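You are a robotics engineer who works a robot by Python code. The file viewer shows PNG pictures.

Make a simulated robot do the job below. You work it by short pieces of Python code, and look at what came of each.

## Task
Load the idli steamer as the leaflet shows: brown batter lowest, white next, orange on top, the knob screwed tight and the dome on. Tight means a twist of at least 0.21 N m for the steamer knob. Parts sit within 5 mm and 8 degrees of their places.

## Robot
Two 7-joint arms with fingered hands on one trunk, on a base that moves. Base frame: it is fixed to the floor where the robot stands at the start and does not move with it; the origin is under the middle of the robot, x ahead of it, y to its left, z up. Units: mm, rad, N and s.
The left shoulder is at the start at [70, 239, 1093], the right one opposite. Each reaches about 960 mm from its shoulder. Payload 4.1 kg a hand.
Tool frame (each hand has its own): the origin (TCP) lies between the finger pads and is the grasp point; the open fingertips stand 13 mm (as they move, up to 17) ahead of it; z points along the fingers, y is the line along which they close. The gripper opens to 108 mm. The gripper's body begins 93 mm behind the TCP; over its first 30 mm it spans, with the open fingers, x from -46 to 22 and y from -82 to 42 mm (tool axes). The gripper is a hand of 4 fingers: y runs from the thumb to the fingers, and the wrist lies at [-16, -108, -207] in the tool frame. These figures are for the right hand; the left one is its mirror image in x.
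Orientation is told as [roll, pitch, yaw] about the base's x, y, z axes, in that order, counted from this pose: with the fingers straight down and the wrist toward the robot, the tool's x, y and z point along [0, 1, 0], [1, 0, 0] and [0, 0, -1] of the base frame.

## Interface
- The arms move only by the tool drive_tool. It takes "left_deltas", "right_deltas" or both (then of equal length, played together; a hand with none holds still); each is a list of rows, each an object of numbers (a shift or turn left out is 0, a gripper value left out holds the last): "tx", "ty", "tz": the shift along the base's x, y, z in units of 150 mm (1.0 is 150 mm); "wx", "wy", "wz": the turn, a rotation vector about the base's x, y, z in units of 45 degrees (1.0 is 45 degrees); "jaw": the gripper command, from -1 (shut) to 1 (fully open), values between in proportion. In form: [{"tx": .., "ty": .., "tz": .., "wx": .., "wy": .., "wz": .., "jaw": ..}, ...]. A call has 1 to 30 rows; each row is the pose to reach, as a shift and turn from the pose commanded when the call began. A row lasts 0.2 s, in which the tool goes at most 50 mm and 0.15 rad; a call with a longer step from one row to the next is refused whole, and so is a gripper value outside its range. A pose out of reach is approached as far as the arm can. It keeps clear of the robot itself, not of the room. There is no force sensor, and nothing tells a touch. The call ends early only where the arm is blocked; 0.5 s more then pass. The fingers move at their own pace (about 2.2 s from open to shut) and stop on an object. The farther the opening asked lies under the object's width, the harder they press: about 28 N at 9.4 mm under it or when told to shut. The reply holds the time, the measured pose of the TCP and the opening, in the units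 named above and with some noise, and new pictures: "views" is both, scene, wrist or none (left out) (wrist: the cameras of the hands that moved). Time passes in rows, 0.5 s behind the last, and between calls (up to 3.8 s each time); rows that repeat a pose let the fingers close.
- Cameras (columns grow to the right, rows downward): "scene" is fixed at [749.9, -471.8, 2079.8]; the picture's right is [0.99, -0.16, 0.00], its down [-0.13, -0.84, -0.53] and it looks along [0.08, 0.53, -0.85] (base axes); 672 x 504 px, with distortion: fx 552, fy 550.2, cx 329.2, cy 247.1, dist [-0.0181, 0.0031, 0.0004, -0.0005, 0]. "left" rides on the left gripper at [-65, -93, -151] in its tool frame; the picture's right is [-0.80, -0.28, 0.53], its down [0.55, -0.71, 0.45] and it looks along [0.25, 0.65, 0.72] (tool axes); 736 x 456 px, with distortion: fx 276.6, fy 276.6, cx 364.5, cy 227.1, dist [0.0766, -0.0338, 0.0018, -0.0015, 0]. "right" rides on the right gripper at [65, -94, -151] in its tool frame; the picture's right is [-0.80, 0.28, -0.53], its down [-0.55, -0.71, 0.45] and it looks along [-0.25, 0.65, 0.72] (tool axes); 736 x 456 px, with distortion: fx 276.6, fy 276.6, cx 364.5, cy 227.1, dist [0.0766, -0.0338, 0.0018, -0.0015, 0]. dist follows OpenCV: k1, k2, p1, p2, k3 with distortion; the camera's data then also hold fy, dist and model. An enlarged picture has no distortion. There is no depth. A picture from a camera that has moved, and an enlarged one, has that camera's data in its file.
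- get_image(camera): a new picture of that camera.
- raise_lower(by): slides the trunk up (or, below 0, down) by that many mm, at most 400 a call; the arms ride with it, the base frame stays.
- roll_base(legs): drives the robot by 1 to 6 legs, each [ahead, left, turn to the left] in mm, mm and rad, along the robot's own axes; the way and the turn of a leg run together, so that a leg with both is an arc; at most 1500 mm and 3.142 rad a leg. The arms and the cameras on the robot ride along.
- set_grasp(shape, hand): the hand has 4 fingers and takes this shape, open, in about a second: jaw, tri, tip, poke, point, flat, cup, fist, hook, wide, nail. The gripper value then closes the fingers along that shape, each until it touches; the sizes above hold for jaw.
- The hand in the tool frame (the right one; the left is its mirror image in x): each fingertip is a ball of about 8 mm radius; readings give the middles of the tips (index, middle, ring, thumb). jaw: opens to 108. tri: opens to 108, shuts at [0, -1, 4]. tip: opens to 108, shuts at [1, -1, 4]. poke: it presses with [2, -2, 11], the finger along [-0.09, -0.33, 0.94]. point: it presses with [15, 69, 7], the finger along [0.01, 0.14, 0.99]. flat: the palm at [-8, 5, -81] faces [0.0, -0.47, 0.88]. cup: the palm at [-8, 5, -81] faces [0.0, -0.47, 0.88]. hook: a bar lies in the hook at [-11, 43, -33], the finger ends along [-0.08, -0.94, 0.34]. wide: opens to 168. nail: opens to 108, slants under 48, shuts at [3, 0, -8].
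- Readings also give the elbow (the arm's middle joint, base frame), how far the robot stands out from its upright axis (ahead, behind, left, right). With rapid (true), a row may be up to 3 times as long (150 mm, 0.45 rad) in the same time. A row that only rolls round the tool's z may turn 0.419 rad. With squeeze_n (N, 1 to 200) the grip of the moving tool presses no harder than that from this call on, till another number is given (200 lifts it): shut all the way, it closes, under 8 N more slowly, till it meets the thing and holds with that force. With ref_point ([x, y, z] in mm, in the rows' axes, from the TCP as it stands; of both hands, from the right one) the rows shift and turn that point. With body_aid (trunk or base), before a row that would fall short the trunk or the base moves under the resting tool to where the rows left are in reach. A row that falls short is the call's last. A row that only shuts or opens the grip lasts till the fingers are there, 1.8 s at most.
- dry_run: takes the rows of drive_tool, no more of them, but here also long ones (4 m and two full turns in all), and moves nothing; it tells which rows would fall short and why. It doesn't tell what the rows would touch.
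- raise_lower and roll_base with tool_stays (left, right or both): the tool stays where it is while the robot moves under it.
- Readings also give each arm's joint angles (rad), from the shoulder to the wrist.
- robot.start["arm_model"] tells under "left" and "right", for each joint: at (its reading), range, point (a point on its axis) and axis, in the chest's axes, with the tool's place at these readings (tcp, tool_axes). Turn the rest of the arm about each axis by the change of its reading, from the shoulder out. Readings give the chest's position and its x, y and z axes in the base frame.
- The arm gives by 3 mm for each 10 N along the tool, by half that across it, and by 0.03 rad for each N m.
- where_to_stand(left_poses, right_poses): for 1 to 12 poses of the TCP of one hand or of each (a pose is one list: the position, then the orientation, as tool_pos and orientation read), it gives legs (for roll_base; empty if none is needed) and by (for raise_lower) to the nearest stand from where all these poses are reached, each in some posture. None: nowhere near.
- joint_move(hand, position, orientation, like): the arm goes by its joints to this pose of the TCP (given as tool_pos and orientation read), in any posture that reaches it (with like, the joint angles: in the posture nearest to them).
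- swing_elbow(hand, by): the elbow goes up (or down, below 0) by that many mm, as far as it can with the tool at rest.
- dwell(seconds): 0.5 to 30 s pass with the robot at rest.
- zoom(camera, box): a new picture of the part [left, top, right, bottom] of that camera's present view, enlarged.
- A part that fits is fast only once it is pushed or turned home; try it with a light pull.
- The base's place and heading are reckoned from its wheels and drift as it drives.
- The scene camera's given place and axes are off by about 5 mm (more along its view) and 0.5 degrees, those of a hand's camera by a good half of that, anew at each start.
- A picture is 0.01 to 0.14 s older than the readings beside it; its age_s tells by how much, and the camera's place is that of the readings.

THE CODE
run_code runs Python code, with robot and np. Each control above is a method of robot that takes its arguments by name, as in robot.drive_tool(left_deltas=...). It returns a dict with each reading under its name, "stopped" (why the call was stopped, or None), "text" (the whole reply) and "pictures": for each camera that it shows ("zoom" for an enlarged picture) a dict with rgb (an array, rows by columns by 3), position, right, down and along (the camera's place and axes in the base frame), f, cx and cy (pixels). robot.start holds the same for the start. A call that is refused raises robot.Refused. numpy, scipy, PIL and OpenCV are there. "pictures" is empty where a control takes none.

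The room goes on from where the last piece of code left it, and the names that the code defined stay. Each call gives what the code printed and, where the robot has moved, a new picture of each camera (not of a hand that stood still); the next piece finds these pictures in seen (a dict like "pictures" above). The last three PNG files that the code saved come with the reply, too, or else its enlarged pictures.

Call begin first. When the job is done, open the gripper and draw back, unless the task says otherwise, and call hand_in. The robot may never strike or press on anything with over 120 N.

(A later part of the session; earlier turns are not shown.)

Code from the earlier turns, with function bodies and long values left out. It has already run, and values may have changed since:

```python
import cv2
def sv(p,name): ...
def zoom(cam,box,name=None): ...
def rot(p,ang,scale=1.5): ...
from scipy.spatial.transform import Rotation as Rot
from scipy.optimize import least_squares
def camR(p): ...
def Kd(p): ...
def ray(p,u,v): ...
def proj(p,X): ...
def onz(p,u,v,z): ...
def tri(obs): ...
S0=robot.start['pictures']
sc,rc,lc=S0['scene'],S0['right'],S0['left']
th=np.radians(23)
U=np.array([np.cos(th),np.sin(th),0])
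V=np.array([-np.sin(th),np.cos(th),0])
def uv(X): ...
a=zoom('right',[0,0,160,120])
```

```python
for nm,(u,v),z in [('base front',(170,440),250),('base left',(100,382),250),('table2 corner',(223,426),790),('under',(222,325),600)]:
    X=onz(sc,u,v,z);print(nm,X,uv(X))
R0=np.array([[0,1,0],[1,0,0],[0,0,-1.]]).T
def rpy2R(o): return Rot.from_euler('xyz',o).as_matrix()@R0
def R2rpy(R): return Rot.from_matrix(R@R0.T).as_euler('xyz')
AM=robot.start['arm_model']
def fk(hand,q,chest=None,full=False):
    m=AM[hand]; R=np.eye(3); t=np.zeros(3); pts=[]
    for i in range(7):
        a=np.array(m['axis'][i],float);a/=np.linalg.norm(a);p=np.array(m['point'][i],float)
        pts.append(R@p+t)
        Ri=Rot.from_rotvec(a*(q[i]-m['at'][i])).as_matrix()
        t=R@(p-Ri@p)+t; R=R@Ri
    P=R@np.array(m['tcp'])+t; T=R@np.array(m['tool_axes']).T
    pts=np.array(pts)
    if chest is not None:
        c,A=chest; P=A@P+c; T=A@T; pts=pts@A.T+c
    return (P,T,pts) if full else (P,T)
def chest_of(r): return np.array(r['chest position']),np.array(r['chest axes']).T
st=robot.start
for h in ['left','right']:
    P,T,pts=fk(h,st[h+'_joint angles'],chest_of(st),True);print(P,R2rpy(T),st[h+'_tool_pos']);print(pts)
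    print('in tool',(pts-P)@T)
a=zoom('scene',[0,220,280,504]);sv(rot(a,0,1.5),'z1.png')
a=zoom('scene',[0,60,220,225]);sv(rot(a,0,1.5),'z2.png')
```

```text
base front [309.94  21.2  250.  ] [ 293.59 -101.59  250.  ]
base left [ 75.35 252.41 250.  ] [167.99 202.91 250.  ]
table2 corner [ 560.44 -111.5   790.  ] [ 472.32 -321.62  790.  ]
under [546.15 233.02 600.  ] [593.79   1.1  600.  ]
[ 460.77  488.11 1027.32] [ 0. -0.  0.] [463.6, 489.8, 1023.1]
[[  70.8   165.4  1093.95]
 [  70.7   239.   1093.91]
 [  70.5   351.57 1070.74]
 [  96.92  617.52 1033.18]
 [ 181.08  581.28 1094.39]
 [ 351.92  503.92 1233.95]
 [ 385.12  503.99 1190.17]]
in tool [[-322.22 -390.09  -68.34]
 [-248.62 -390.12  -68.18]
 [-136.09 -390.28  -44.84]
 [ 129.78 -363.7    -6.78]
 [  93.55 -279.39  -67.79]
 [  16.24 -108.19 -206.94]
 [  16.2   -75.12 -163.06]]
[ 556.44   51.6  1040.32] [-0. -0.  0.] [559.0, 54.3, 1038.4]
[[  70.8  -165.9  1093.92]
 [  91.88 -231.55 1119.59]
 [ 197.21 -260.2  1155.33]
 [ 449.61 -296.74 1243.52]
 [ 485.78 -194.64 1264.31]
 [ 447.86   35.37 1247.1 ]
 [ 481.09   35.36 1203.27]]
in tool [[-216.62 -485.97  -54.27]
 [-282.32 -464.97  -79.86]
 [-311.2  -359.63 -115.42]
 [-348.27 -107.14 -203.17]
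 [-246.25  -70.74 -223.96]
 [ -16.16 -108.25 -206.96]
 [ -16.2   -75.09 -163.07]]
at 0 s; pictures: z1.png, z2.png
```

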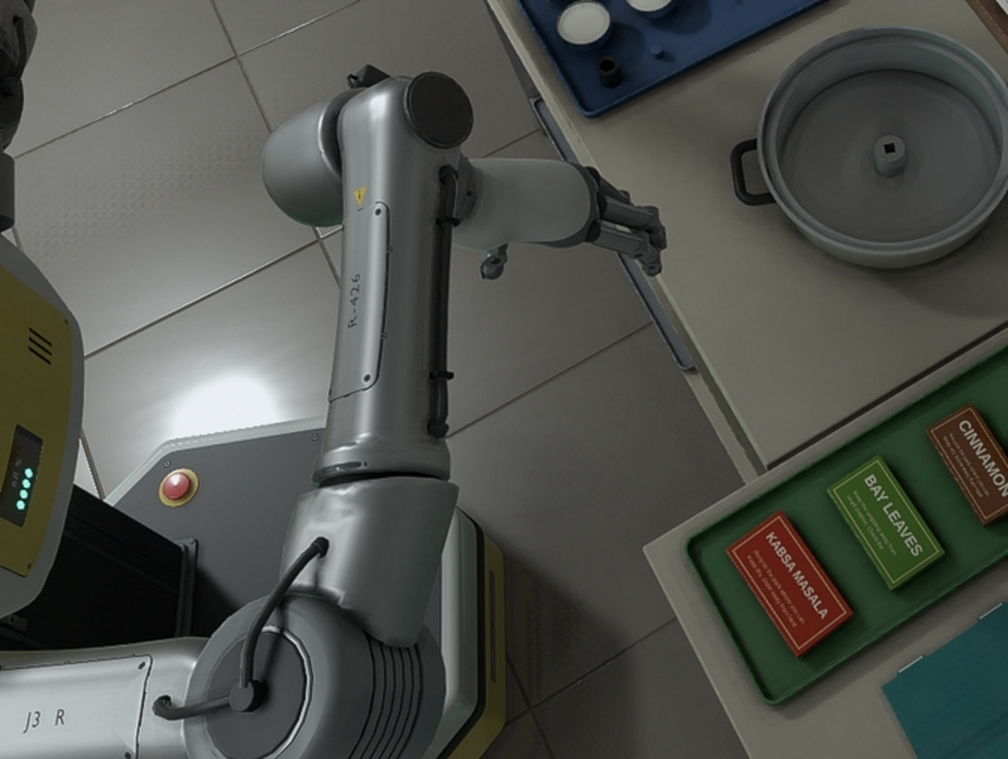

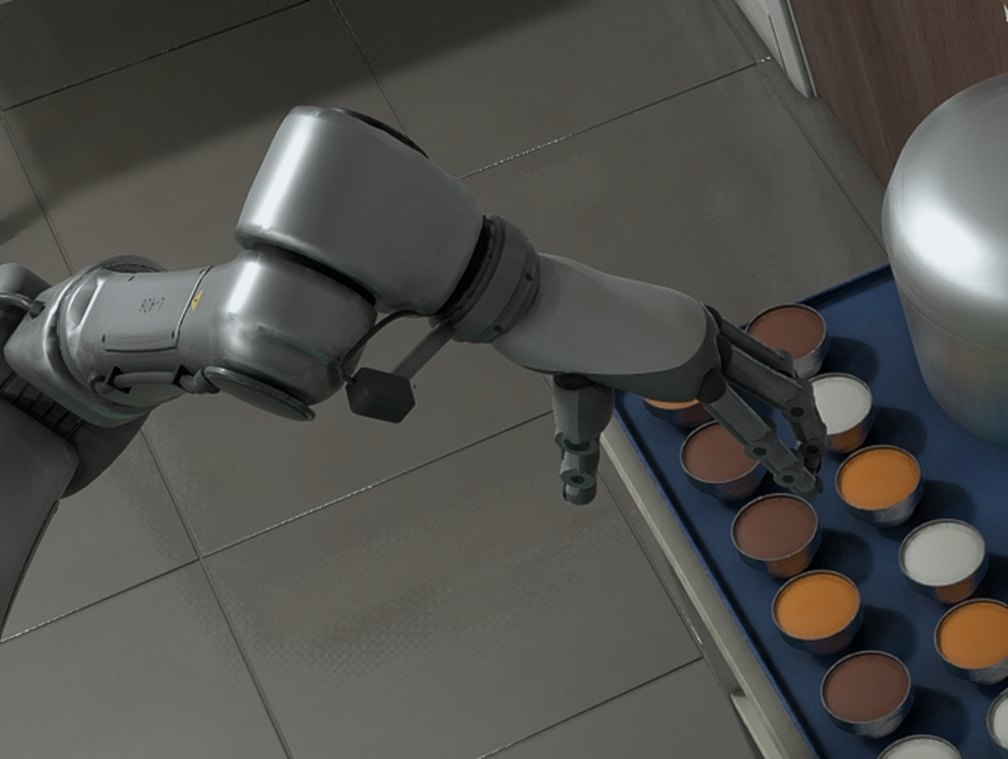

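```python
r=robot.roll_base(legs=[[0,0,0.401],[120,20,0]]);print(r['text'])
```

```text
clock: 3.2
left_tool_pos: [336.7, 700.5, 1022.7]
left_orientation: [-0.002, 0.002, 0.407]
left_finger_gap: 107.7
left_shape: jaw
left_fingertips: [[-9.0, 61.0, 3.4], [9.8, 62.6, 4.8], [27.7, 61.5, 0.1], [7.4, -60.9, 2.1]]
left_joint angles: [-0.003, 1.367, 0.562, 2.309, 1.386, -1.607, 0.618]
left_elbow: [-49.5, 669.6, 1030.0]
right_tool_pos: [597.1, 338.0, 1038.2]
right_orientation: [-0.001, 0.002, 0.405]
right_finger_gap: 107.8
right_shape: jaw
right_fingertips: [[8.9, 61.0, 4.0], [-9.9, 62.3, 4.1], [-27.7, 62.2, 0.4], [-6.7, -61.0, 1.9]]
right_joint angles: [1.81, 0.637, -1.196, 1.731, -1.878, 1.613, -1.681]
right_elbow: [636.4, -26.2, 1240.7]
trunk travel left (down, up): [-600.0, 340.0]
robot x, y, heading: [102.9, 65.8, 0.409]
stands out: [641.0, 289.0, 697.0, 352.0]
chest position: [106.5, 69.4, 1093.5]
chest axes: [[0.9187, 0.3949, -0.0029], [-0.3949, 0.9187, -0.002], [0.0018, 0.003, 1.0]]
at 3 s; pictures: scene, right, left
```

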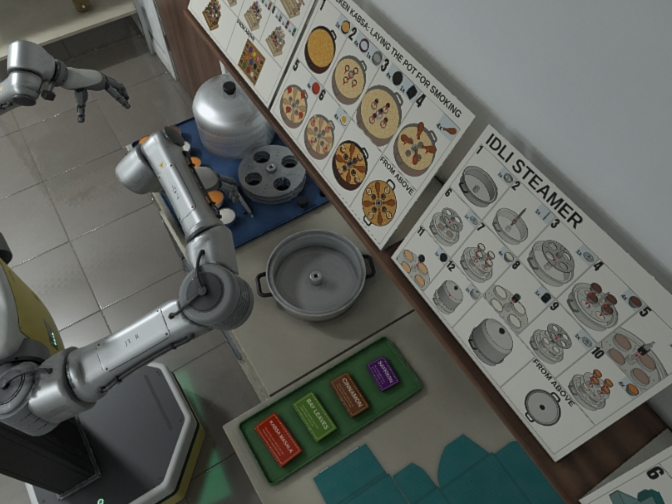

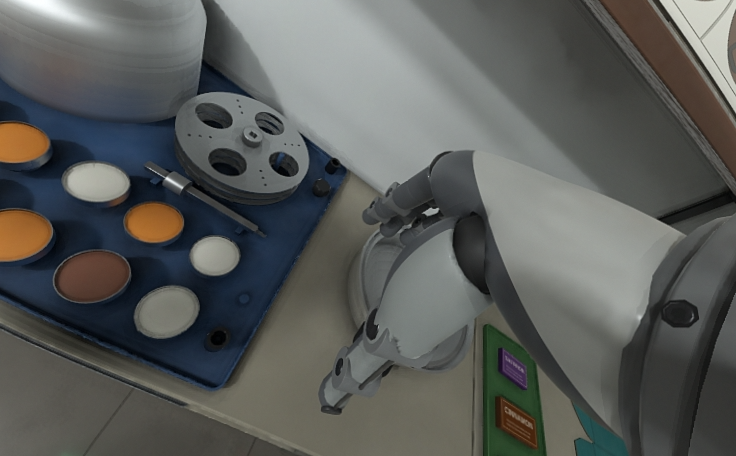

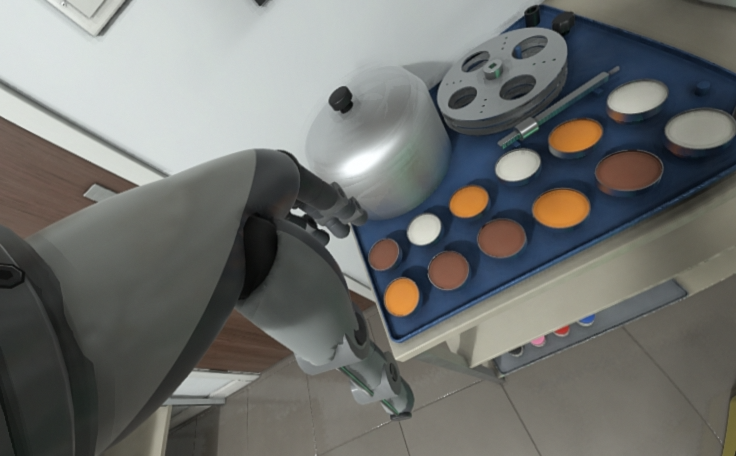

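```python
import json, pickle
TH=np.radians(23); WT=Rot.from_euler('z',TH).as_matrix()   # table->base
def T_(X): return np.array(X,float)@WT
def B_(X): return WT@np.array(X,float)
LAST={}
def upd(r):
    for k,v in r.items():
        if k not in('pictures','text'): LAST[k]=v
    return r
upd(r)
def pose(h,r=None):
    r=r or LAST
    return T_(r[h+'_tool_pos']), WT.T@rpy2R(r[h+'_orientation'])
def ori(roll=0,pitch=0,yaw=0): return rpy2R(np.radians([roll,pitch,yaw]))
def eul(R): return np.degrees(R2rpy(R))
def tp(p,cam=None):
    q=dict(p)
    for k in('position','right','down','along'): q[k]=T_(p[k])
    q['cam']=cam
    if cam in('left','right'): q['tool']=pose(cam)
    return q
def show(h=None):
    for hh in ([h] if h else ['left','right']):
        P,R=pose(hh);print(hh,P,eul(R),'gap',LAST[hh+'_finger_gap'],LAST[hh+'_shape'],'q',np.array(LAST[hh+'_joint angles']),'elb',T_(LAST[hh+'_elbow']))
def img(cam):
    r=robot.get_image(camera=cam);upd(r);return tp(r['pictures'][cam],cam)
def zoom(cam,box,name=None):
    r=robot.zoom(camera=cam,box=[int(round(b)) for b in box]);p=tp(r['pictures']['zoom'],cam)
    if name: sv(p,name)
    return p
def mkrows(dP,rv,n,jaw=None,ease=True):
    rows=[]
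    for i in range(1,n+1):
        s=i/n
        t=B_(dP)*s/150; w=B_(rv)*s/(np.pi/4)
        d=dict(tx=t[0],ty=t[1],tz=t[2],wx=w[0],wy=w[1],wz=w[2])
        d={k:float(v) for k,v in d.items()}
        if jaw is not None: d['jaw']=float(jaw)
        rows.append(d)
    return rows
def rel(h,dP=(0,0,0),rv=(0,0,0),jaw=None,step=35,astep=0.12,hold=0,**kw):
    dP=np.array(dP,float);rv=np.array(rv,float)
    n=max(1,int(np.ceil(np.linalg.norm(dP)/step)),int(np.ceil(np.linalg.norm(rv)/astep)))
    k=int(np.ceil((n+hold)/30))
    if k>1: k=int(np.ceil(n/(30-hold)))
    for j in range(k):
        rows=mkrows(dP/k,rv/k,int(np.ceil(n/k)),jaw)
        if j==k-1: rows+= [rows[-1]]*hold
        r=upd(robot.drive_tool(**{h+'_deltas':rows},**kw))
        if r['stopped']: print('STOPPED',r['stopped']); break
    return r
def delta(h,P,R):
    P0,Rc=pose(h)
    return (np.zeros(3) if P is None else np.array(P,float)-P0),(np.zeros(3) if R is None else Rot.from_matrix(R@Rc.T).as_rotvec())
def go(h,P=None,R=None,**kw):
    dP,rv=delta(h,P,R); return rel(h,dP,rv,**kw)
def dry(h,way):
    rows=[]
    for P,R in way:
        dP,rv=delta(h,P,R); rows+=mkrows(dP,rv,1)
    r=robot.dry_run(**{h+'_deltas':rows}); print(r['text']); return r
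def gapcmd(g): return float(np.clip(g/108*2-1,-1,1))
def grip(h,g,n=2,**kw):
    return upd(robot.drive_tool(**{h+'_deltas':[{'jaw':gapcmd(g)}]*n},**kw))
ps=[]
for i in range(6):
    upd(robot.dwell(seconds=0.5));ps.append(np.r_[pose('left')[0],eul(pose('left')[1]),pose('right')[0],eul(pose('right')[1])])
print(np.array(ps)); show()
r=robot.get_image(camera='right');print(r.keys(),r['text'])
```

```text
[[ 584.09  513.28 1022.4    -0.11    0.11    0.32  682.24   77.81 1037.8    -0.06    0.11    0.2 ]
 [ 584.18  513.24 1022.3    -0.11    0.11    0.32  682.28   77.91 1037.8    -0.06    0.11    0.2 ]
 [ 584.22  513.34 1022.3    -0.11    0.11    0.32  682.24   77.05 1038.1    -0.06    0.11    0.2 ]
 [ 584.22  513.34 1022.3    -0.11    0.11    0.32  682.24   77.05 1038.1    -0.06    0.11    0.2 ]
 [ 584.22  513.34 1022.3    -0.11    0.11    0.32  682.24   77.05 1038.1    -0.06    0.11    0.2 ]
 [ 584.22  513.34 1022.3    -0.11    0.11    0.32  682.24   77.05 1038.1    -0.06    0.11    0.2 ]]
left [ 584.22  513.34 1022.3 ] [-0.11  0.11  0.32] gap 107.7 jaw q [-0.    1.37  0.56  2.31  1.39 -1.61  0.62] elb [ 216.07  635.71 1030.  ]
right [ 682.24   77.05 1038.1 ] [-0.06  0.11  0.2 ] gap 107.8 jaw q [ 1.81  0.64 -1.2   1.73 -1.88  1.61 -1.68] elb [ 575.57 -272.78 1240.7 ]
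dict_keys(['stopped', 'text', 'taken', 'pictures']) taken
at 6 s; pictures: scene
```

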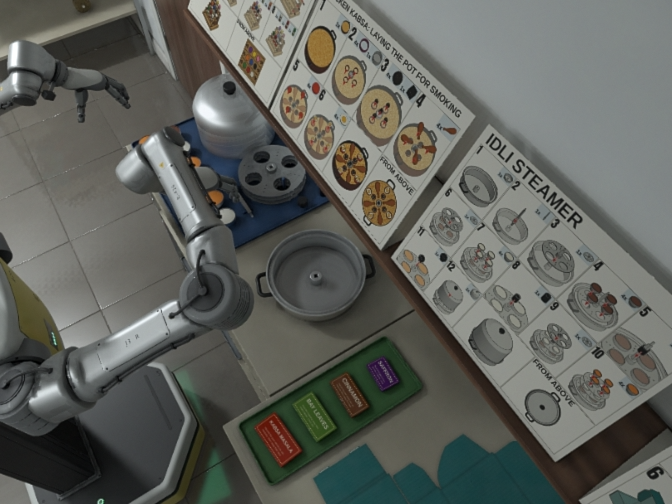

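```python
SIZE={'scene':(672,504),'left':(736,456),'right':(736,456)}
def zat(cam,X,rad,name=None,full=None):
    """enlarged picture round the 3D point X (table frame), rad in mm"""
    p=full or img(cam)
    c=proj(p,X)[0]; d=(np.array(X)-p['position'])@p['along']
    W,H=SIZE[cam]; hh=max(rad*p['f']/d,H/12); hw=hh*W/H
    hh=min(hh,H/2);hw=min(hw,W/2)
    cx=np.clip(c[0],hw,W-hw);cy=np.clip(c[1],hh,H-hh)
    return zoom(cam,[max(0,cx-hw),max(0,cy-hh),min(W,cx+hw),min(H,cy+hh)],name)
def mont(ps,name,cols=2,scale=1.0):
    ims=[(p['rgb'] if isinstance(p,dict) else p) for p in ps]
    H=max(i.shape[0] for i in ims);W=max(i.shape[1] for i in ims)
    rows=int(np.ceil(len(ims)/cols));M=np.zeros((rows*H,cols*W,3),np.uint8)
    for k,i in enumerate(ims): M[k//cols*H:k//cols*H+i.shape[0],k%cols*W:k%cols*W+i.shape[1]]=i
    if scale!=1: M=cv2.resize(M,None,fx=scale,fy=scale,interpolation=cv2.INTER_AREA if scale<1 else cv2.INTER_CUBIC)
    sv(M,name)
PL=np.array([925,255,848.])
VR=[]
def cap(h,L):
    upd(robot.dwell(seconds=0.5))
    f=img(h); z=zat(h,PL,95,full=f); L.append((f,z)); 
cap('right',VR)
for P,o in [((720,120,980),(0,0,20)),((740,200,1010),(0,-15,-10)),((740,40,950),(15,0,25)),((700,120,1060),(0,10,35))]:
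    go('right',P,ori(*o)); show('right'); cap('right',VR)
mont([z for f,z in VR],'z1.png')
mont([f for f,z in VR],'z2.png')
```

```text
right [719.58 119.21 982.3 ] [-0.06  0.11 20.14] gap 107.8 jaw q [ 1.69  0.58 -1.22  1.62 -1.94  1.33 -2.04] elb [ 587.7  -264.67 1193.7 ]
right [ 742.07  199.83 1009.2 ] [  0.23 -15.01 -10.17] gap 107.8 jaw q [ 1.9   0.24 -1.31  1.37 -2.18  1.66 -1.48] elb [ 572.73 -122.09 1231.1 ]
right [737.36  36.71 946.  ] [15.13 -0.06 25.07] gap 107.8 jaw q [ 1.45  0.85 -1.17  1.7  -1.78  1.01 -2.28] elb [ 553.79 -387.05 1136.7 ]
right [ 700.43  122.46 1065.2 ] [-0.17  9.68 35.16] gap 107.8 jaw q [ 1.81  0.58 -1.18  1.41 -1.58  1.38 -2.49] elb [ 575.22 -254.16 1235.7 ]
at 16 s; pictures: scene, right, z1.png, z2.png
```

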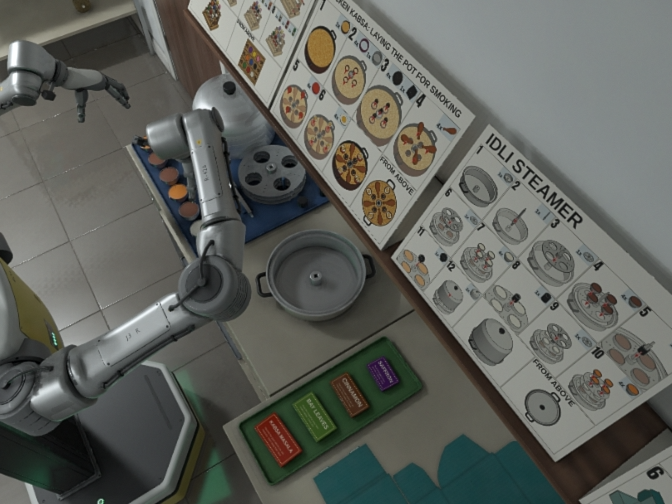

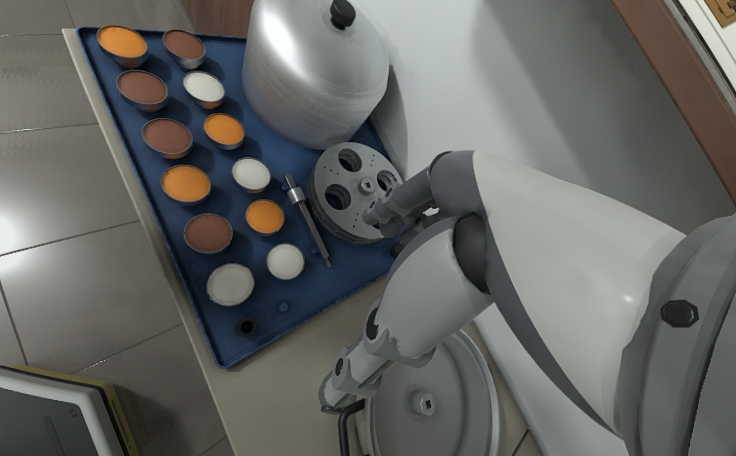

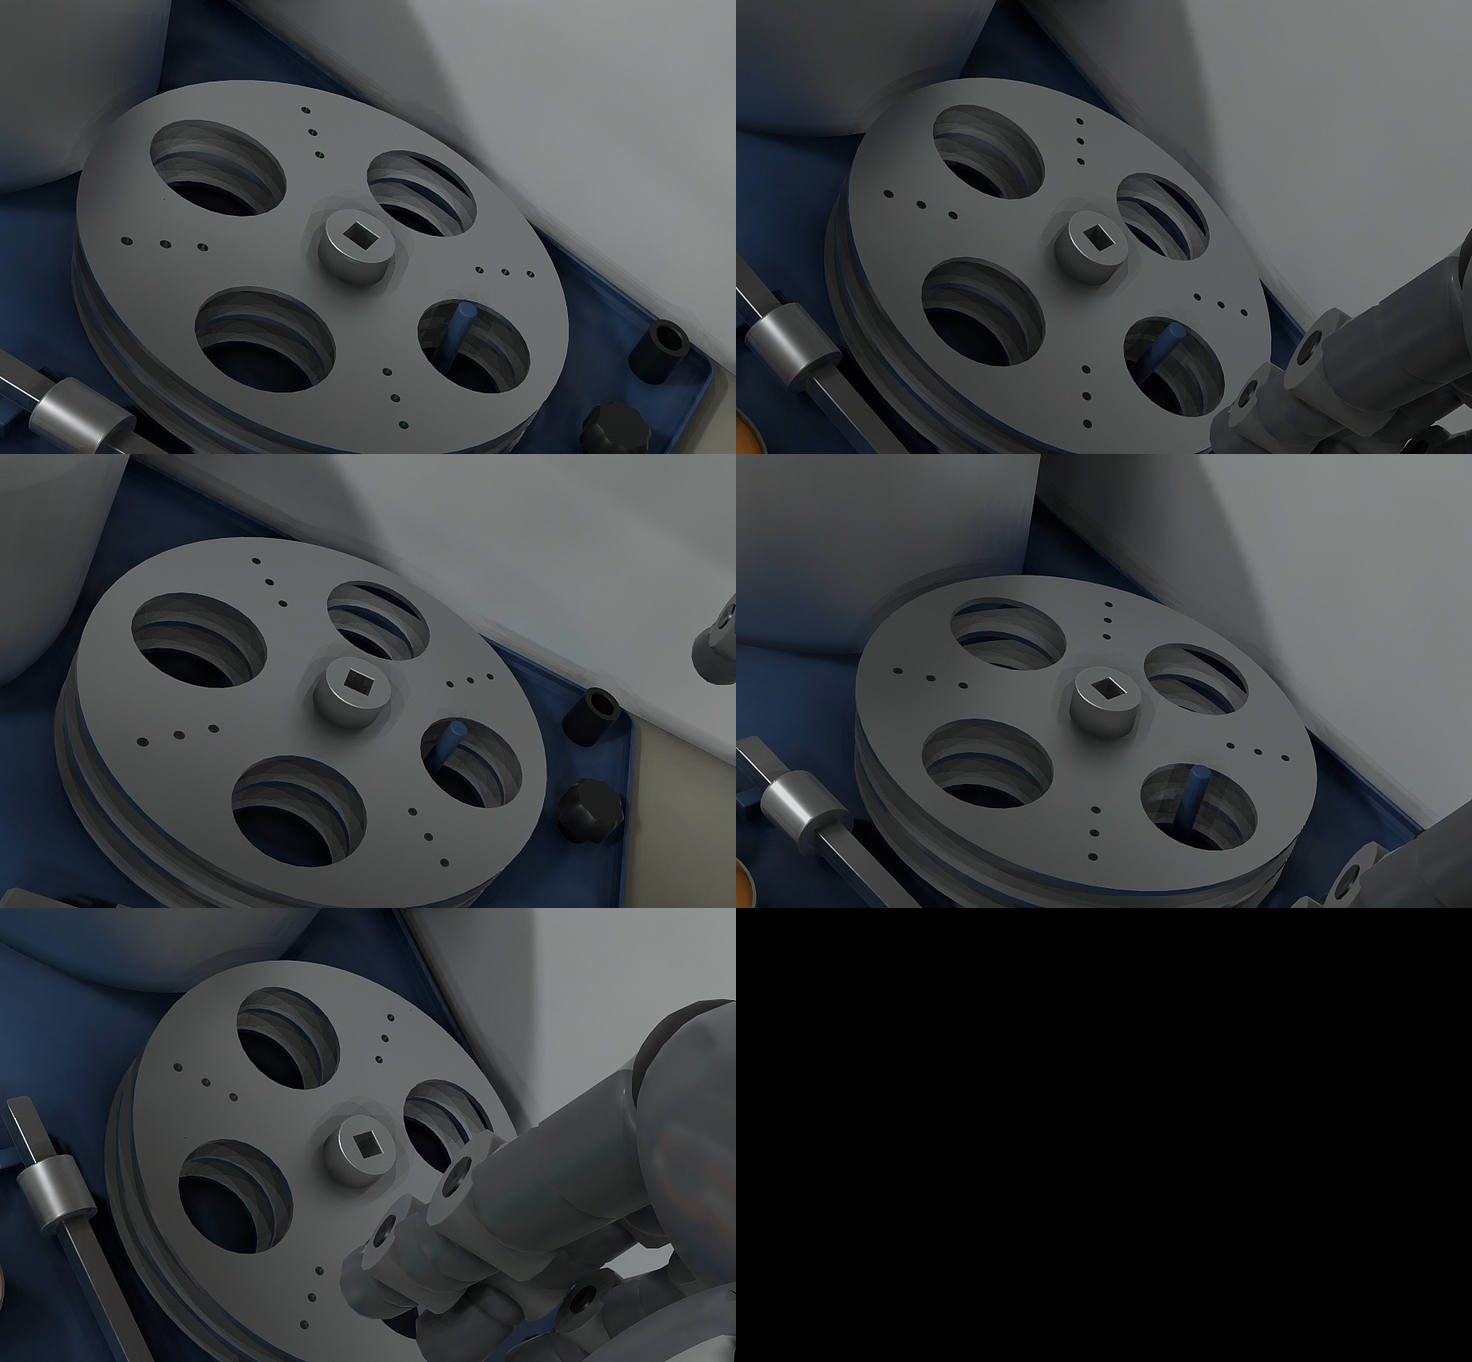

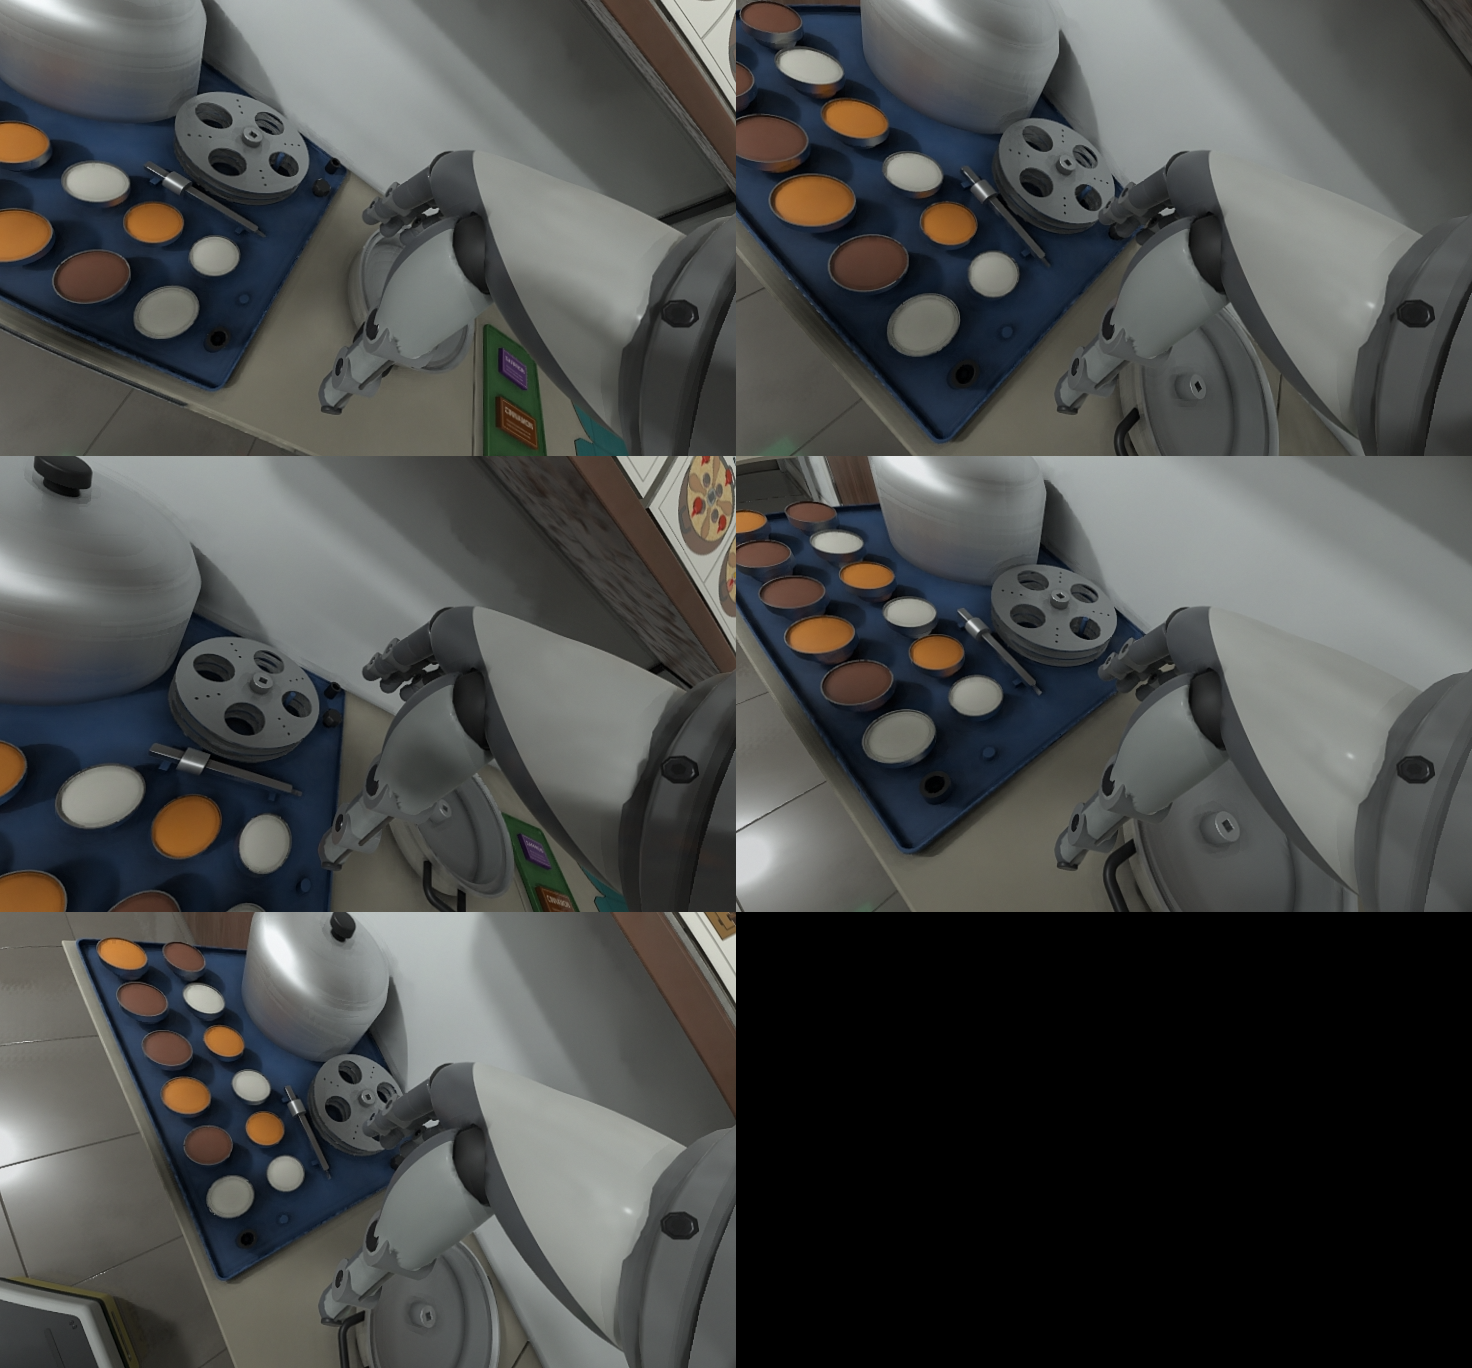

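```python
SK=np.array([848,-115,826.])
PR=[]
def cappot(h,L):
    upd(robot.dwell(seconds=0.5))
    f=img(h); L.append((f,zat(h,SK,130,full=f),zat(h,SK,20,full=f)))
for P,o in [((720,-150,1020),(0,0,0)),((740,-250,980),(0,0,10)),((700,-330,1000),(10,-10,15))]:
    go('right',P,ori(*o)); show('right'); cappot('right',PR)
VL=[]
cap('left',VL)
for P,o in [((700,420,1030),(0,0,-10)),((740,330,980),(0,-15,10)),((740,360,1020),(-15,0,-25)),((760,250,960),(10,0,20)),((700,300,1060),(0,10,0))]:
    go('left',P,ori(*o)); show('left'); cap('left',VL)
mont([z for f,z in VL],'z1.png',scale=0.7)
mont([x for f,z,z2 in PR for x in (z,z2)],'z2.png',scale=0.7)
```

```text
right [ 720.47 -151.78 1018.9 ] [-0.06  0.11 -0.14] gap 107.8 jaw q [ 1.63  1.2  -1.23  1.92 -1.83  1.36 -2.02] elb [ 474.59 -471.52 1223.8 ]
right [ 737.42 -250.55  981.6 ] [-0.23  0.34  9.66] gap 107.8 jaw q [ 1.44  1.42 -1.21  1.84 -1.73  1.09 -2.47] elb [ 413.78 -532.62 1192.6 ]
right [ 698.27 -329.75  996.4 ] [  9.97 -10.2   15.45] gap 107.8 jaw q [ 1.14  1.77 -1.15  1.9  -1.28  0.62 -2.99] elb [ 281.11 -580.81 1203.4 ]
left [ 702.02  419.77 1027.4 ] [ 0.06  0.34 -9.94] gap 107.7 jaw q [ 0.63  1.37 -0.17  2.15  1.32 -1.48  0.63] elb [ 342.14  616.64 1075.9 ]
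left [736.73 331.6  981.9 ] [ -0.17 -15.36  10.06] gap 107.7 jaw q [ 0.7   1.11 -0.51  2.35  0.59 -1.64  1.2 ] elb [401.99 571.57 999.2 ]
left [ 737.97  359.86 1020.1 ] [-14.9   -0.11 -24.95] gap 107.7 jaw q [ 0.76  1.22 -0.23  1.93  1.58 -1.41  0.4 ] elb [ 392.32  591.53 1047.  ]
left [760.86 249.22 959.3 ] [ 9.85 -0.06 20.09] gap 107.7 jaw q [ 1.18  0.95 -0.97  2.11  0.87 -1.92  1.48] elb [ 514.32  487.38 1073.7 ]
left [ 701.91  301.51 1060.4 ] [ 0.06  9.91 -0.43] gap 107.7 jaw q [ 1.26  1.32 -0.77  2.17  1.44 -1.62  1.1 ] elb [ 427.66  571.64 1164.2 ]
at 34 s; pictures: scene, right, left, z1.png, z2.png
```

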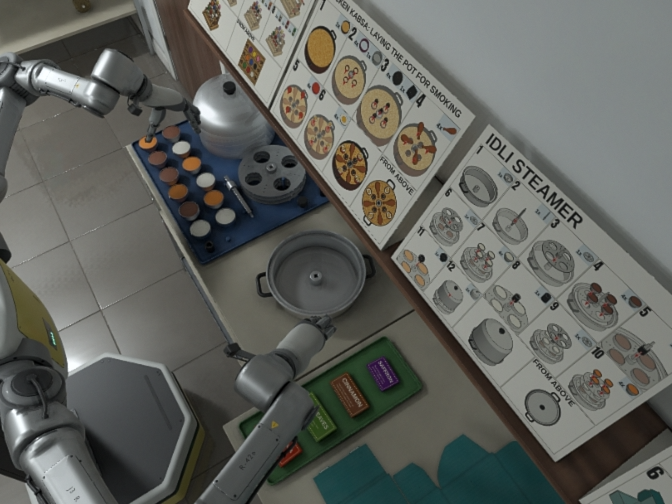

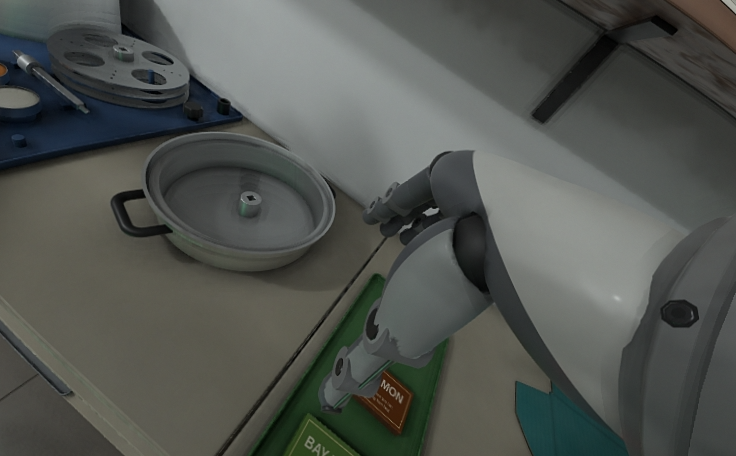

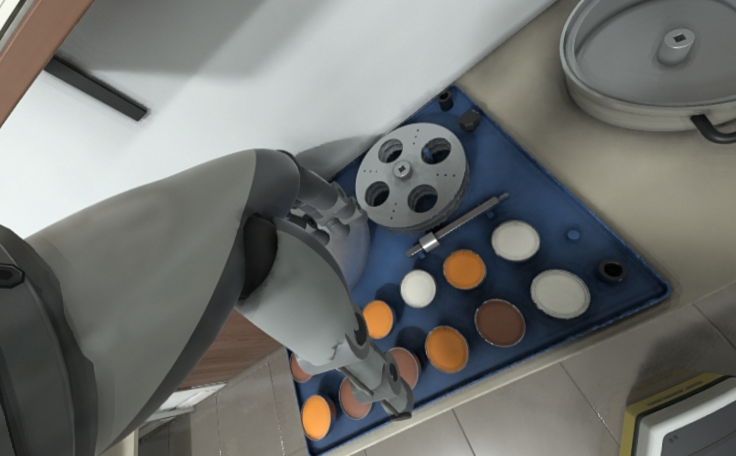

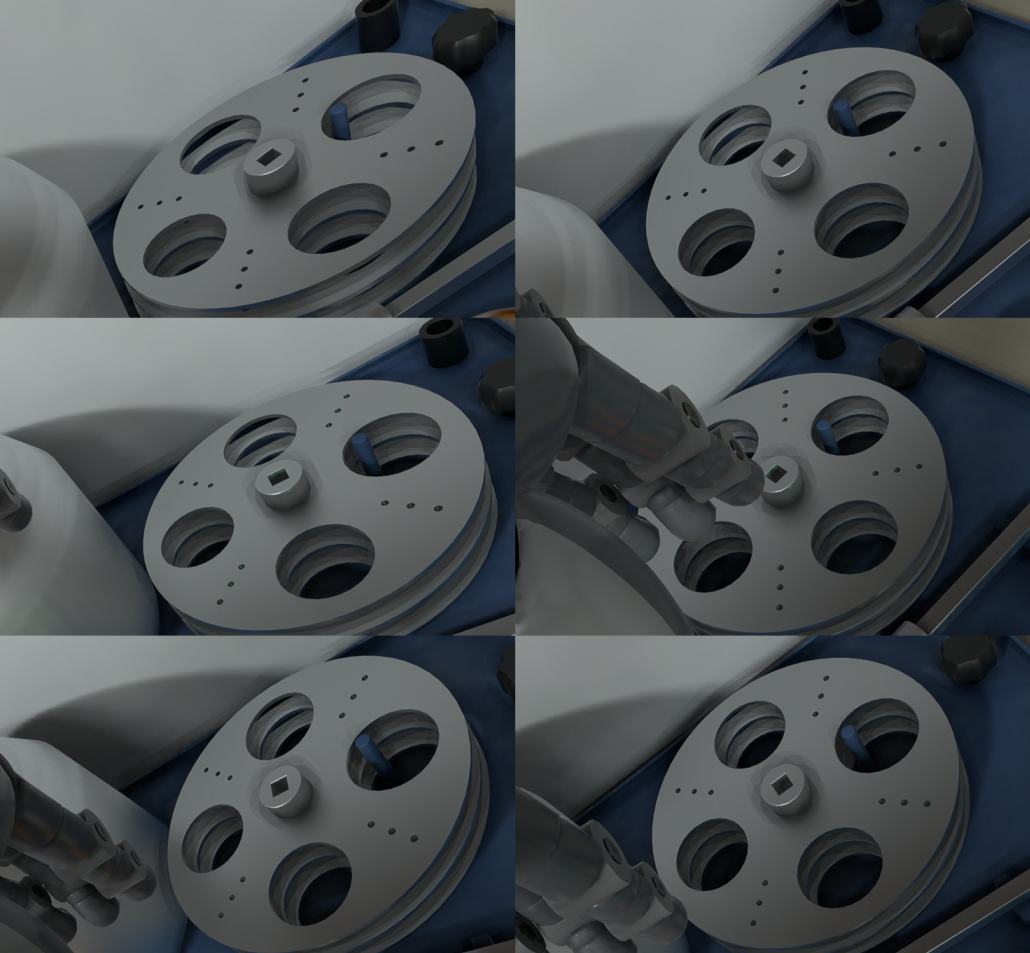

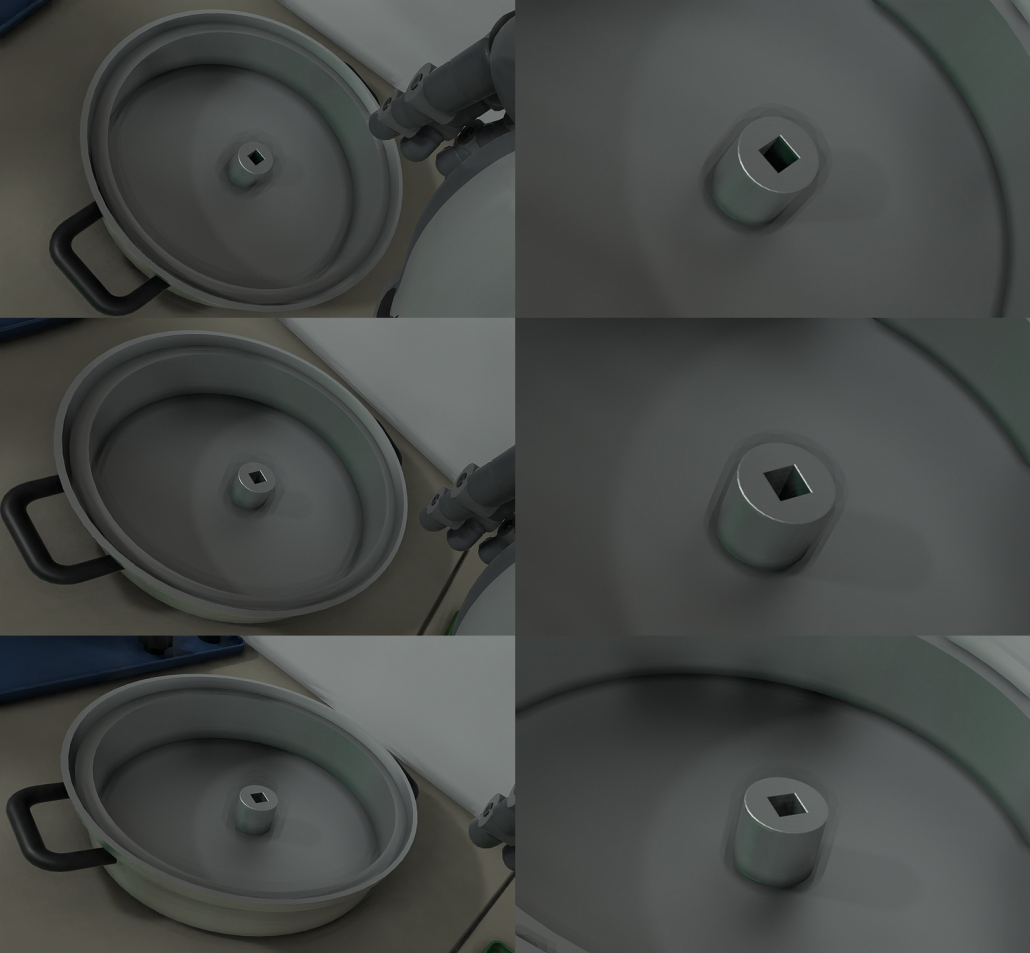

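```python
d0=[(305,110),(313,132),(320,155),(127,241),(166,244),(203,247),(404,425),(396,398),(387,372),(530,274),(505,272),(480,270)]
d2=[(256,107),(270,128),(283,149),(142,288),(179,281),(214,275),(444,409),(428,383),(413,357),(490,222),(470,226),(450,230)]
DOT=np.array([tri([(VR[0][1],*a),(VR[2][1],*b)])[0] for a,b in zip(d0,d2)]);print(DOT.mean(0))
from scipy import ndimage as ndi
def blobs(rgb,smin=12,smax=200):
    g=cv2.cvtColor(rgb,cv2.COLOR_RGB2GRAY).astype(np.float32)
    bg=cv2.medianBlur(g.astype(np.uint8),25).astype(np.float32)
    m=(g<bg*0.72); m=ndi.binary_fill_holes(ndi.binary_closing(m,iterations=1))
    lab,n=ndi.label(m);out=[]
    for i,s in enumerate(ndi.find_objects(lab)):
        mm=lab[s]==i+1
        if smin<=mm.sum()<=smax and max(mm.shape)<18:
            yy,xx=np.nonzero(mm);out.append((xx.mean()+s[1].start,yy.mean()+s[0].start))
    return np.array(out)
def match(p,X,tol=4):
    b=blobs(p['rgb']);pr=proj(p,X);best=None
    for i in range(len(pr)):
        for j in range(len(b)):
            sh=b[j]-pr[i]
            if np.linalg.norm(sh)>45: continue
            D=np.linalg.norm(pr[:,None]+sh-b[None],axis=2);n=(D.min(1)<tol+2).sum()
            if best is None or n>best[0]: best=(n,sh,D)
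    n,sh,D=best
    return [(i,b[D[i].argmin()]) for i in range(len(pr)) if D[i].min()<tol+2],sh
SZ=zat('scene',PL,100)
OBS=[]
for p in [z for f,z in VR]+[z for f,z in VL]+[SZ]:
    m,sh=match(p,DOT);print(p['cam'],len(m),sh);OBS.append((p,m))
# check camera-vs-tool consistency of given data
for p,m in OBS[:-1]:
    P,R=p['tool'];print(p['cam'],(p['position']-P)@R,np.degrees(Rot.from_matrix(R.T@camR(p)).as_rotvec()))
```

```text
[927.84 254.79 828.07]
right 12 [-0.53  2.1 ]
right 12 [-0.1   6.97]
right 12 [ 0.53 -2.74]
right 12 [6.26 3.38]
right 9 [0.9  5.87]
left 12 [12.48 -7.26]
left 12 [ 7.76 -6.3 ]
left 12 [19.66 -3.1 ]
left 9 [  5.19 -11.01]
left 12 [ 21.59 -10.89]
left 12 [  6.65 -13.91]
scene 12 [-8.95 -3.65]
right [  67.26  -95.87 -151.38] [-34.24  48.12 141.31]
right [  66.91  -94.37 -149.98] [-34.32  48.1  141.42]
right [  66.54  -92.86 -153.21] [-34.19  48.14 141.42]
right [  67.82  -92.62 -152.91] [-34.3   48.15 141.3 ]
right [  66.75  -93.17 -151.79] [-34.3   47.98 141.34]
left [ -64.6   -93.85 -150.32] [ -34.25  -48.33 -141.2 ]
left [ -65.8   -94.25 -150.18] [ -34.22  -48.2  -141.35]
left [ -66.77  -93.65 -149.15] [ -34.47  -48.16 -141.36]
left [ -65.26  -90.97 -151.92] [ -34.26  -48.15 -141.38]
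left [ -64.48  -93.38 -150.56] [ -34.2   -48.1  -141.39]
left [ -65.13  -91.87 -150.36] [ -34.38  -48.15 -141.38]
at 34 s; pictures: 089_zoom.png
```

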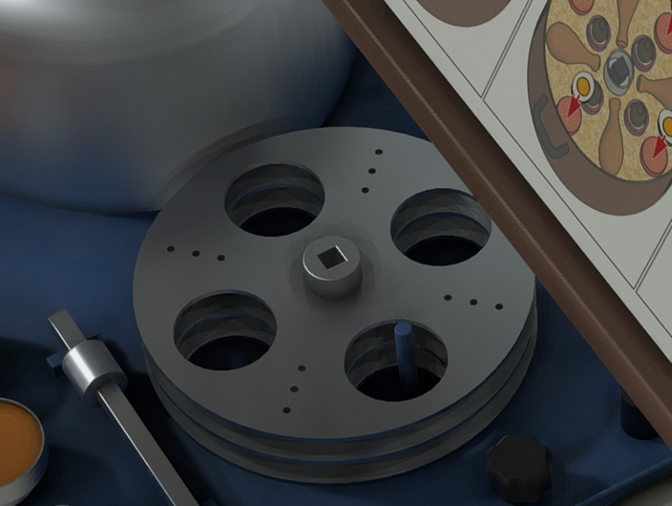

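```python
def corr(p,x):
    R=camR(p);q=dict(p);q['position']=p['position']+R@x[:3]
    R2=R@Rot.from_rotvec(x[3:6]/1000).as_matrix();q['right'],q['down'],q['along']=R2.T
    return q
MT={}
for h in('left','right'):
    ps=[p for p,m in OBS if p['cam']==h]
    MT[h]=(np.mean([(p['position']-p['tool'][0])@p['tool'][1] for p in ps],0),Rot.from_matrix([p['tool'][1].T@camR(p) for p in ps]).mean().as_matrix())
def fromtool(p):
    if p['cam']=='scene': return p
    q=dict(p);P,R=p['tool'];t,M=MT[p['cam']];q['position']=P+R@t;q['right'],q['down'],q['along']=(R@M).T;return q
def dots(x):
    c=x[:3];a=x[3];out=[]
    for k in range(4):
        for r in x[4:7]: out.append(c+r*np.array([np.cos(a+k*np.pi/2),np.sin(a+k*np.pi/2),0]))
    return np.array(out)
c=DOT.mean(0);a0=np.arctan2(*(DOT[0]-c)[[1,0]]);print(np.degrees(a0),np.linalg.norm(DOT-c,axis=1))
IDX={'left':0,'right':6,'scene':12}
def fit(mode):
    def res(x,ret=False):
        X=dots(x[18:]);out=[];per=[]
        for p,m in OBS:
            q=corr(fromtool(p) if mode else p,x[IDX[p['cam']]:IDX[p['cam']]+6])
            ii=[i for i,_ in m];d=(X[ii]-q['position'])@q['along']
            e=(proj(q,X[ii])-np.array([b for _,b in m]))*d[:,None]/p['f']
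            out.append(e.ravel());per.append((e.mean(0),e.std(0)))
        if ret: return per
        return np.r_[np.concatenate(out)/1.0,x[:3]/3,x[3:6]/5,x[6:9]/3,x[9:12]/5,x[12:15]/8,x[15:18]/10]
    s=least_squares(res,np.r_[np.zeros(18),c,a0,80,68,56]);print(mode,s.cost,s.x)
    for e in res(s.x,True): print('  ',e[0],e[1])
    return s.x
x0=fit(0);x1=fit(1)
```

```text
46.14343619111055 [82.02 69.46 57.42 83.43 70.46 57.85 82.74 69.7  57.31 83.28 70.6  58.16]
0 59.71537415404267 [ -2.78  -3.41   4.08  -3.65   6.58  -3.     3.14   2.13   3.84  -1.57   4.87   5.28   3.1    0.71  -1.82  -3.52   6.55   3.63 933.63 248.12 824.46   0.79
  83.87  70.89  57.91]
   [ 1.01 -0.57] [0.25 0.26]
   [ 0.54 -0.68] [0.26 0.07]
   [-0.43  0.69] [0.17 0.24]
   [-0.66  0.46] [0.32 0.08]
   [-0.58  0.15] [0.16 0.07]
   [0.11 0.03] [0.07 0.1 ]
   [-0.42 -0.9 ] [0.07 0.11]
   [-0.69 -0.4 ] [0.08 0.13]
   [-0.48  1.11] [0.08 0.1 ]
   [ 0.24 -0.26] [0.2  0.25]
   [1.1  0.67] [0.13 0.18]
   [0. 0.] [0.14 0.08]
1 35.063474860796 [ -3.15  -0.13   3.09  -3.74   2.84   0.41   0.97   0.84   1.68  -3.49   3.7    0.6    3.18   1.97  -5.51  -2.92   5.82   3.5  933.43 251.36 821.69   0.79
  84.45  71.38  58.31]
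   [-0.17  0.54] [0.08 0.07]
   [-0.01  0.95] [0.1  0.08]
   [-0.23 -0.41] [0.04 0.05]
   [ 0.47 -0.72] [0.1  0.06]
   [-0.07 -0.46] [0.04 0.1 ]
   [-0.33  0.01] [0.11 0.26]
   [ 1.15 -0.22] [0.07 0.22]
   [-0.25 -0.15] [0.24 0.07]
   [-0.93 -0.3 ] [0.07 0.08]
   [-0.02  0.01] [0.21 0.08]
   [0.13 0.57] [0.13 0.08]
   [0. 0.] [0.25 0.05]
at 34 s; pictures: none, as the robot has not moved
```

```python
CAL={'left':x1[0:6],'right':x1[6:12],'scene':x1[12:18]}
def C(p): return corr(fromtool(p),CAL[p['cam']])
def samp(p,X):
    px=proj(p,X.reshape(-1,3));im=p['rgb'].astype(np.float32)
    o=np.stack([ndi.map_coordinates(im[...,k],[px[:,1],px[:,0]],order=1,cval=np.nan) for k in range(3)],-1)
    return o.reshape(X.shape[:-1]+(3,))
def fitc(pts,r=None):
    def f(x): return np.linalg.norm(pts-x[:2],axis=1)-(x[2] if r is None else r)
    c=pts.mean(0);s=least_squares(f,np.r_[c,np.linalg.norm(pts-c,axis=1).mean()],loss='cauchy',f_scale=0.3)
    e=f(s.x);return s.x,(np.abs(e)<0.7).mean()
def cupfit(p,c,rmax=36):
    c=np.array(c,float)
    for it in range(2):
        an=np.linspace(0,2*np.pi,72,endpoint=False);rr=np.arange(8,rmax,0.2)
        X=c+np.stack([np.cos(an)[:,None]*rr,np.sin(an)[:,None]*rr,0*an[:,None]*rr],-1)
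        I=samp(p,X);ref=np.nanmedian(I[:,:20].reshape(-1,3),0)
        if np.isnan(ref).any(): return None
        D=np.linalg.norm(I-ref,axis=2)/np.linalg.norm(ref);pts=[]
        for k in range(len(an)):
            j=np.nonzero(D[k]>0.25)[0]
            if len(j) and j[0]>0 and not np.isnan(D[k,:j[0]]).any(): pts.append(X[k,j[0],:2])
        if len(pts)<50: return None
        x,q=fitc(np.array(pts));c[:2]=x[:2]
    return c,x[2],q,ref
def top(p,c,half,res=0.25,gain=1.0):
    g=np.arange(-half,half,res);a,b=np.meshgrid(g,g,indexing='ij')
    X=np.stack([c[0]-a,c[1]-b,0*a+c[2]],-1)   # up = +u, right = -v
    return np.clip(np.nan_to_num(samp(p,X))*gain,0,255).astype(np.uint8)
f=C(VR[4][0])
px=[(230,284),(208,233),(187,184),(167,136),(142,88),(122,43),(285,261),(264,216),(251,174),(224,129),(203,87),(184,45)]
COL=['white','brown','orange','brown','brown','orange','white','orange','white','orange','white','brown']
CUP=np.array([onz(f,u,v,820) for u,v in px])
SF=img('scene');SZ2=zat('scene',[700,380,820],230)
FULL=[f for f,z in VR+VL]+[SZ2]
def getobs():
    O=[]
    for p in FULL:
        m=[];q=C(p)
        for i,c in enumerate(CUP):
            o=cupfit(q,c)
            if o and o[2]>0.85 and 24<o[1]<31 and np.linalg.norm(o[0]-c)<10: m.append((i,proj(q,o[0])[0],o[1]))
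        O.append((p,m));print(p['cam'],[(i,round(r,1)) for i,_,r in m])
    return O
CO=getobs()
```

```text
numpy/lib/_nanfunctions_impl.py:1216: RuntimeWarning: All-NaN slice encountered
  return fnb._ureduce(a, func=_nanmedian, keepdims=keepdims,
right [(1, np.float64(24.0)), (6, np.float64(25.6))]
right [(6, np.float64(25.4)), (8, np.float64(25.1))]
right []
right [(4, np.float64(24.2)), (6, np.float64(25.1)), (9, np.float64(24.2))]
right [(0, np.float64(26.3)), (6, np.float64(25.8)), (7, np.float64(25.6)), (8, np.float64(25.5)), (9, np.float64(25.3)), (10, np.float64(25.2))]
left [(5, np.float64(25.5)), (8, np.float64(25.1)), (9, np.float64(25.3)), (10, np.float64(25.3))]
left [(2, np.float64(25.0)), (6, np.float64(25.3)), (8, np.float64(25.6)), (9, np.float64(25.6))]
left [(6, np.float64(24.6)), (8, np.float64(25.3))]
left [(0, np.float64(25.5)), (6, np.float64(25.3)), (8, np.float64(25.7))]
left [(7, np.float64(25.4)), (8, np.float64(25.1))]
left [(5, np.float64(25.4)), (7, np.float64(26.0)), (8, np.float64(25.9))]
scene [(2, np.float64(25.8))]
at 34 s; pictures: 092_zoom.png
```

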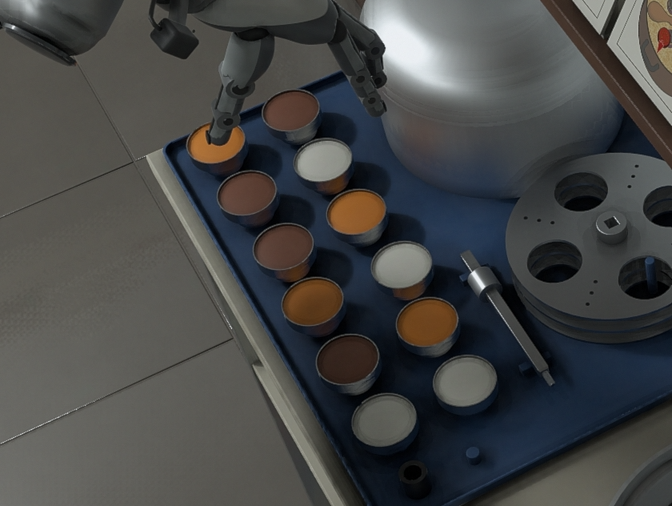

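```python
import warnings;warnings.filterwarnings('ignore')
ims=[]
for p in [FULL[4],FULL[10],FULL[11]]:
    for i in [0,1,2,3,7,8]:
        ims.append(top(C(p),CUP[i],40,0.4,1.3))
        o=cupfit(C(p),CUP[i]);print(None if o is None else (o[0],round(o[1],1),round(o[2],2)),end=' ')
    print()
mont(ims,'z1.png',cols=6)
```

```text
(array([663.48, 181.28, 820.  ]), np.float64(26.3), np.float64(0.97)) (array([664.23, 256.23, 820.  ]), np.float64(27.1), np.float64(0.71)) (array([663.75, 330.06, 820.  ]), np.float64(25.5), np.float64(0.78)) (array([667.81, 401.52, 820.  ]), np.float64(25.6), np.float64(0.67)) (array([739.65, 255.55, 820.  ]), np.float64(25.6), np.float64(0.9)) (array([749.04, 326.51, 820.  ]), np.float64(25.5), np.float64(0.99)) 
(array([665.13, 184.54, 820.  ]), np.float64(26.2), np.float64(0.81)) (array([665.52, 258.87, 820.  ]), np.float64(26.5), np.float64(0.58)) (array([666.01, 334.22, 820.  ]), np.float64(26.3), np.float64(0.83)) (array([666.65, 394.  , 820.  ]), np.float64(15.2), np.float64(0.38)) (array([742.07, 258.66, 820.  ]), np.float64(26.0), np.float64(0.99)) (array([751.45, 329.44, 820.  ]), np.float64(25.9), np.float64(1.0)) 
(array([665.93, 174.42, 820.  ]), np.float64(25.6), np.float64(0.69)) (array([666.49, 250.47, 820.  ]), np.float64(24.9), np.float64(0.74)) (array([666.03, 326.6 , 820.  ]), np.float64(25.8), np.float64(1.0)) (array([669.97, 398.6 , 820.  ]), np.float64(25.5), np.float64(0.72)) (array([743.36, 250.44, 820.  ]), np.float64(25.5), np.float64(0.78)) (array([752.95, 321.98, 820.  ]), np.float64(25.2), np.float64(0.83))
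at 34 s; pictures: z1.png
```

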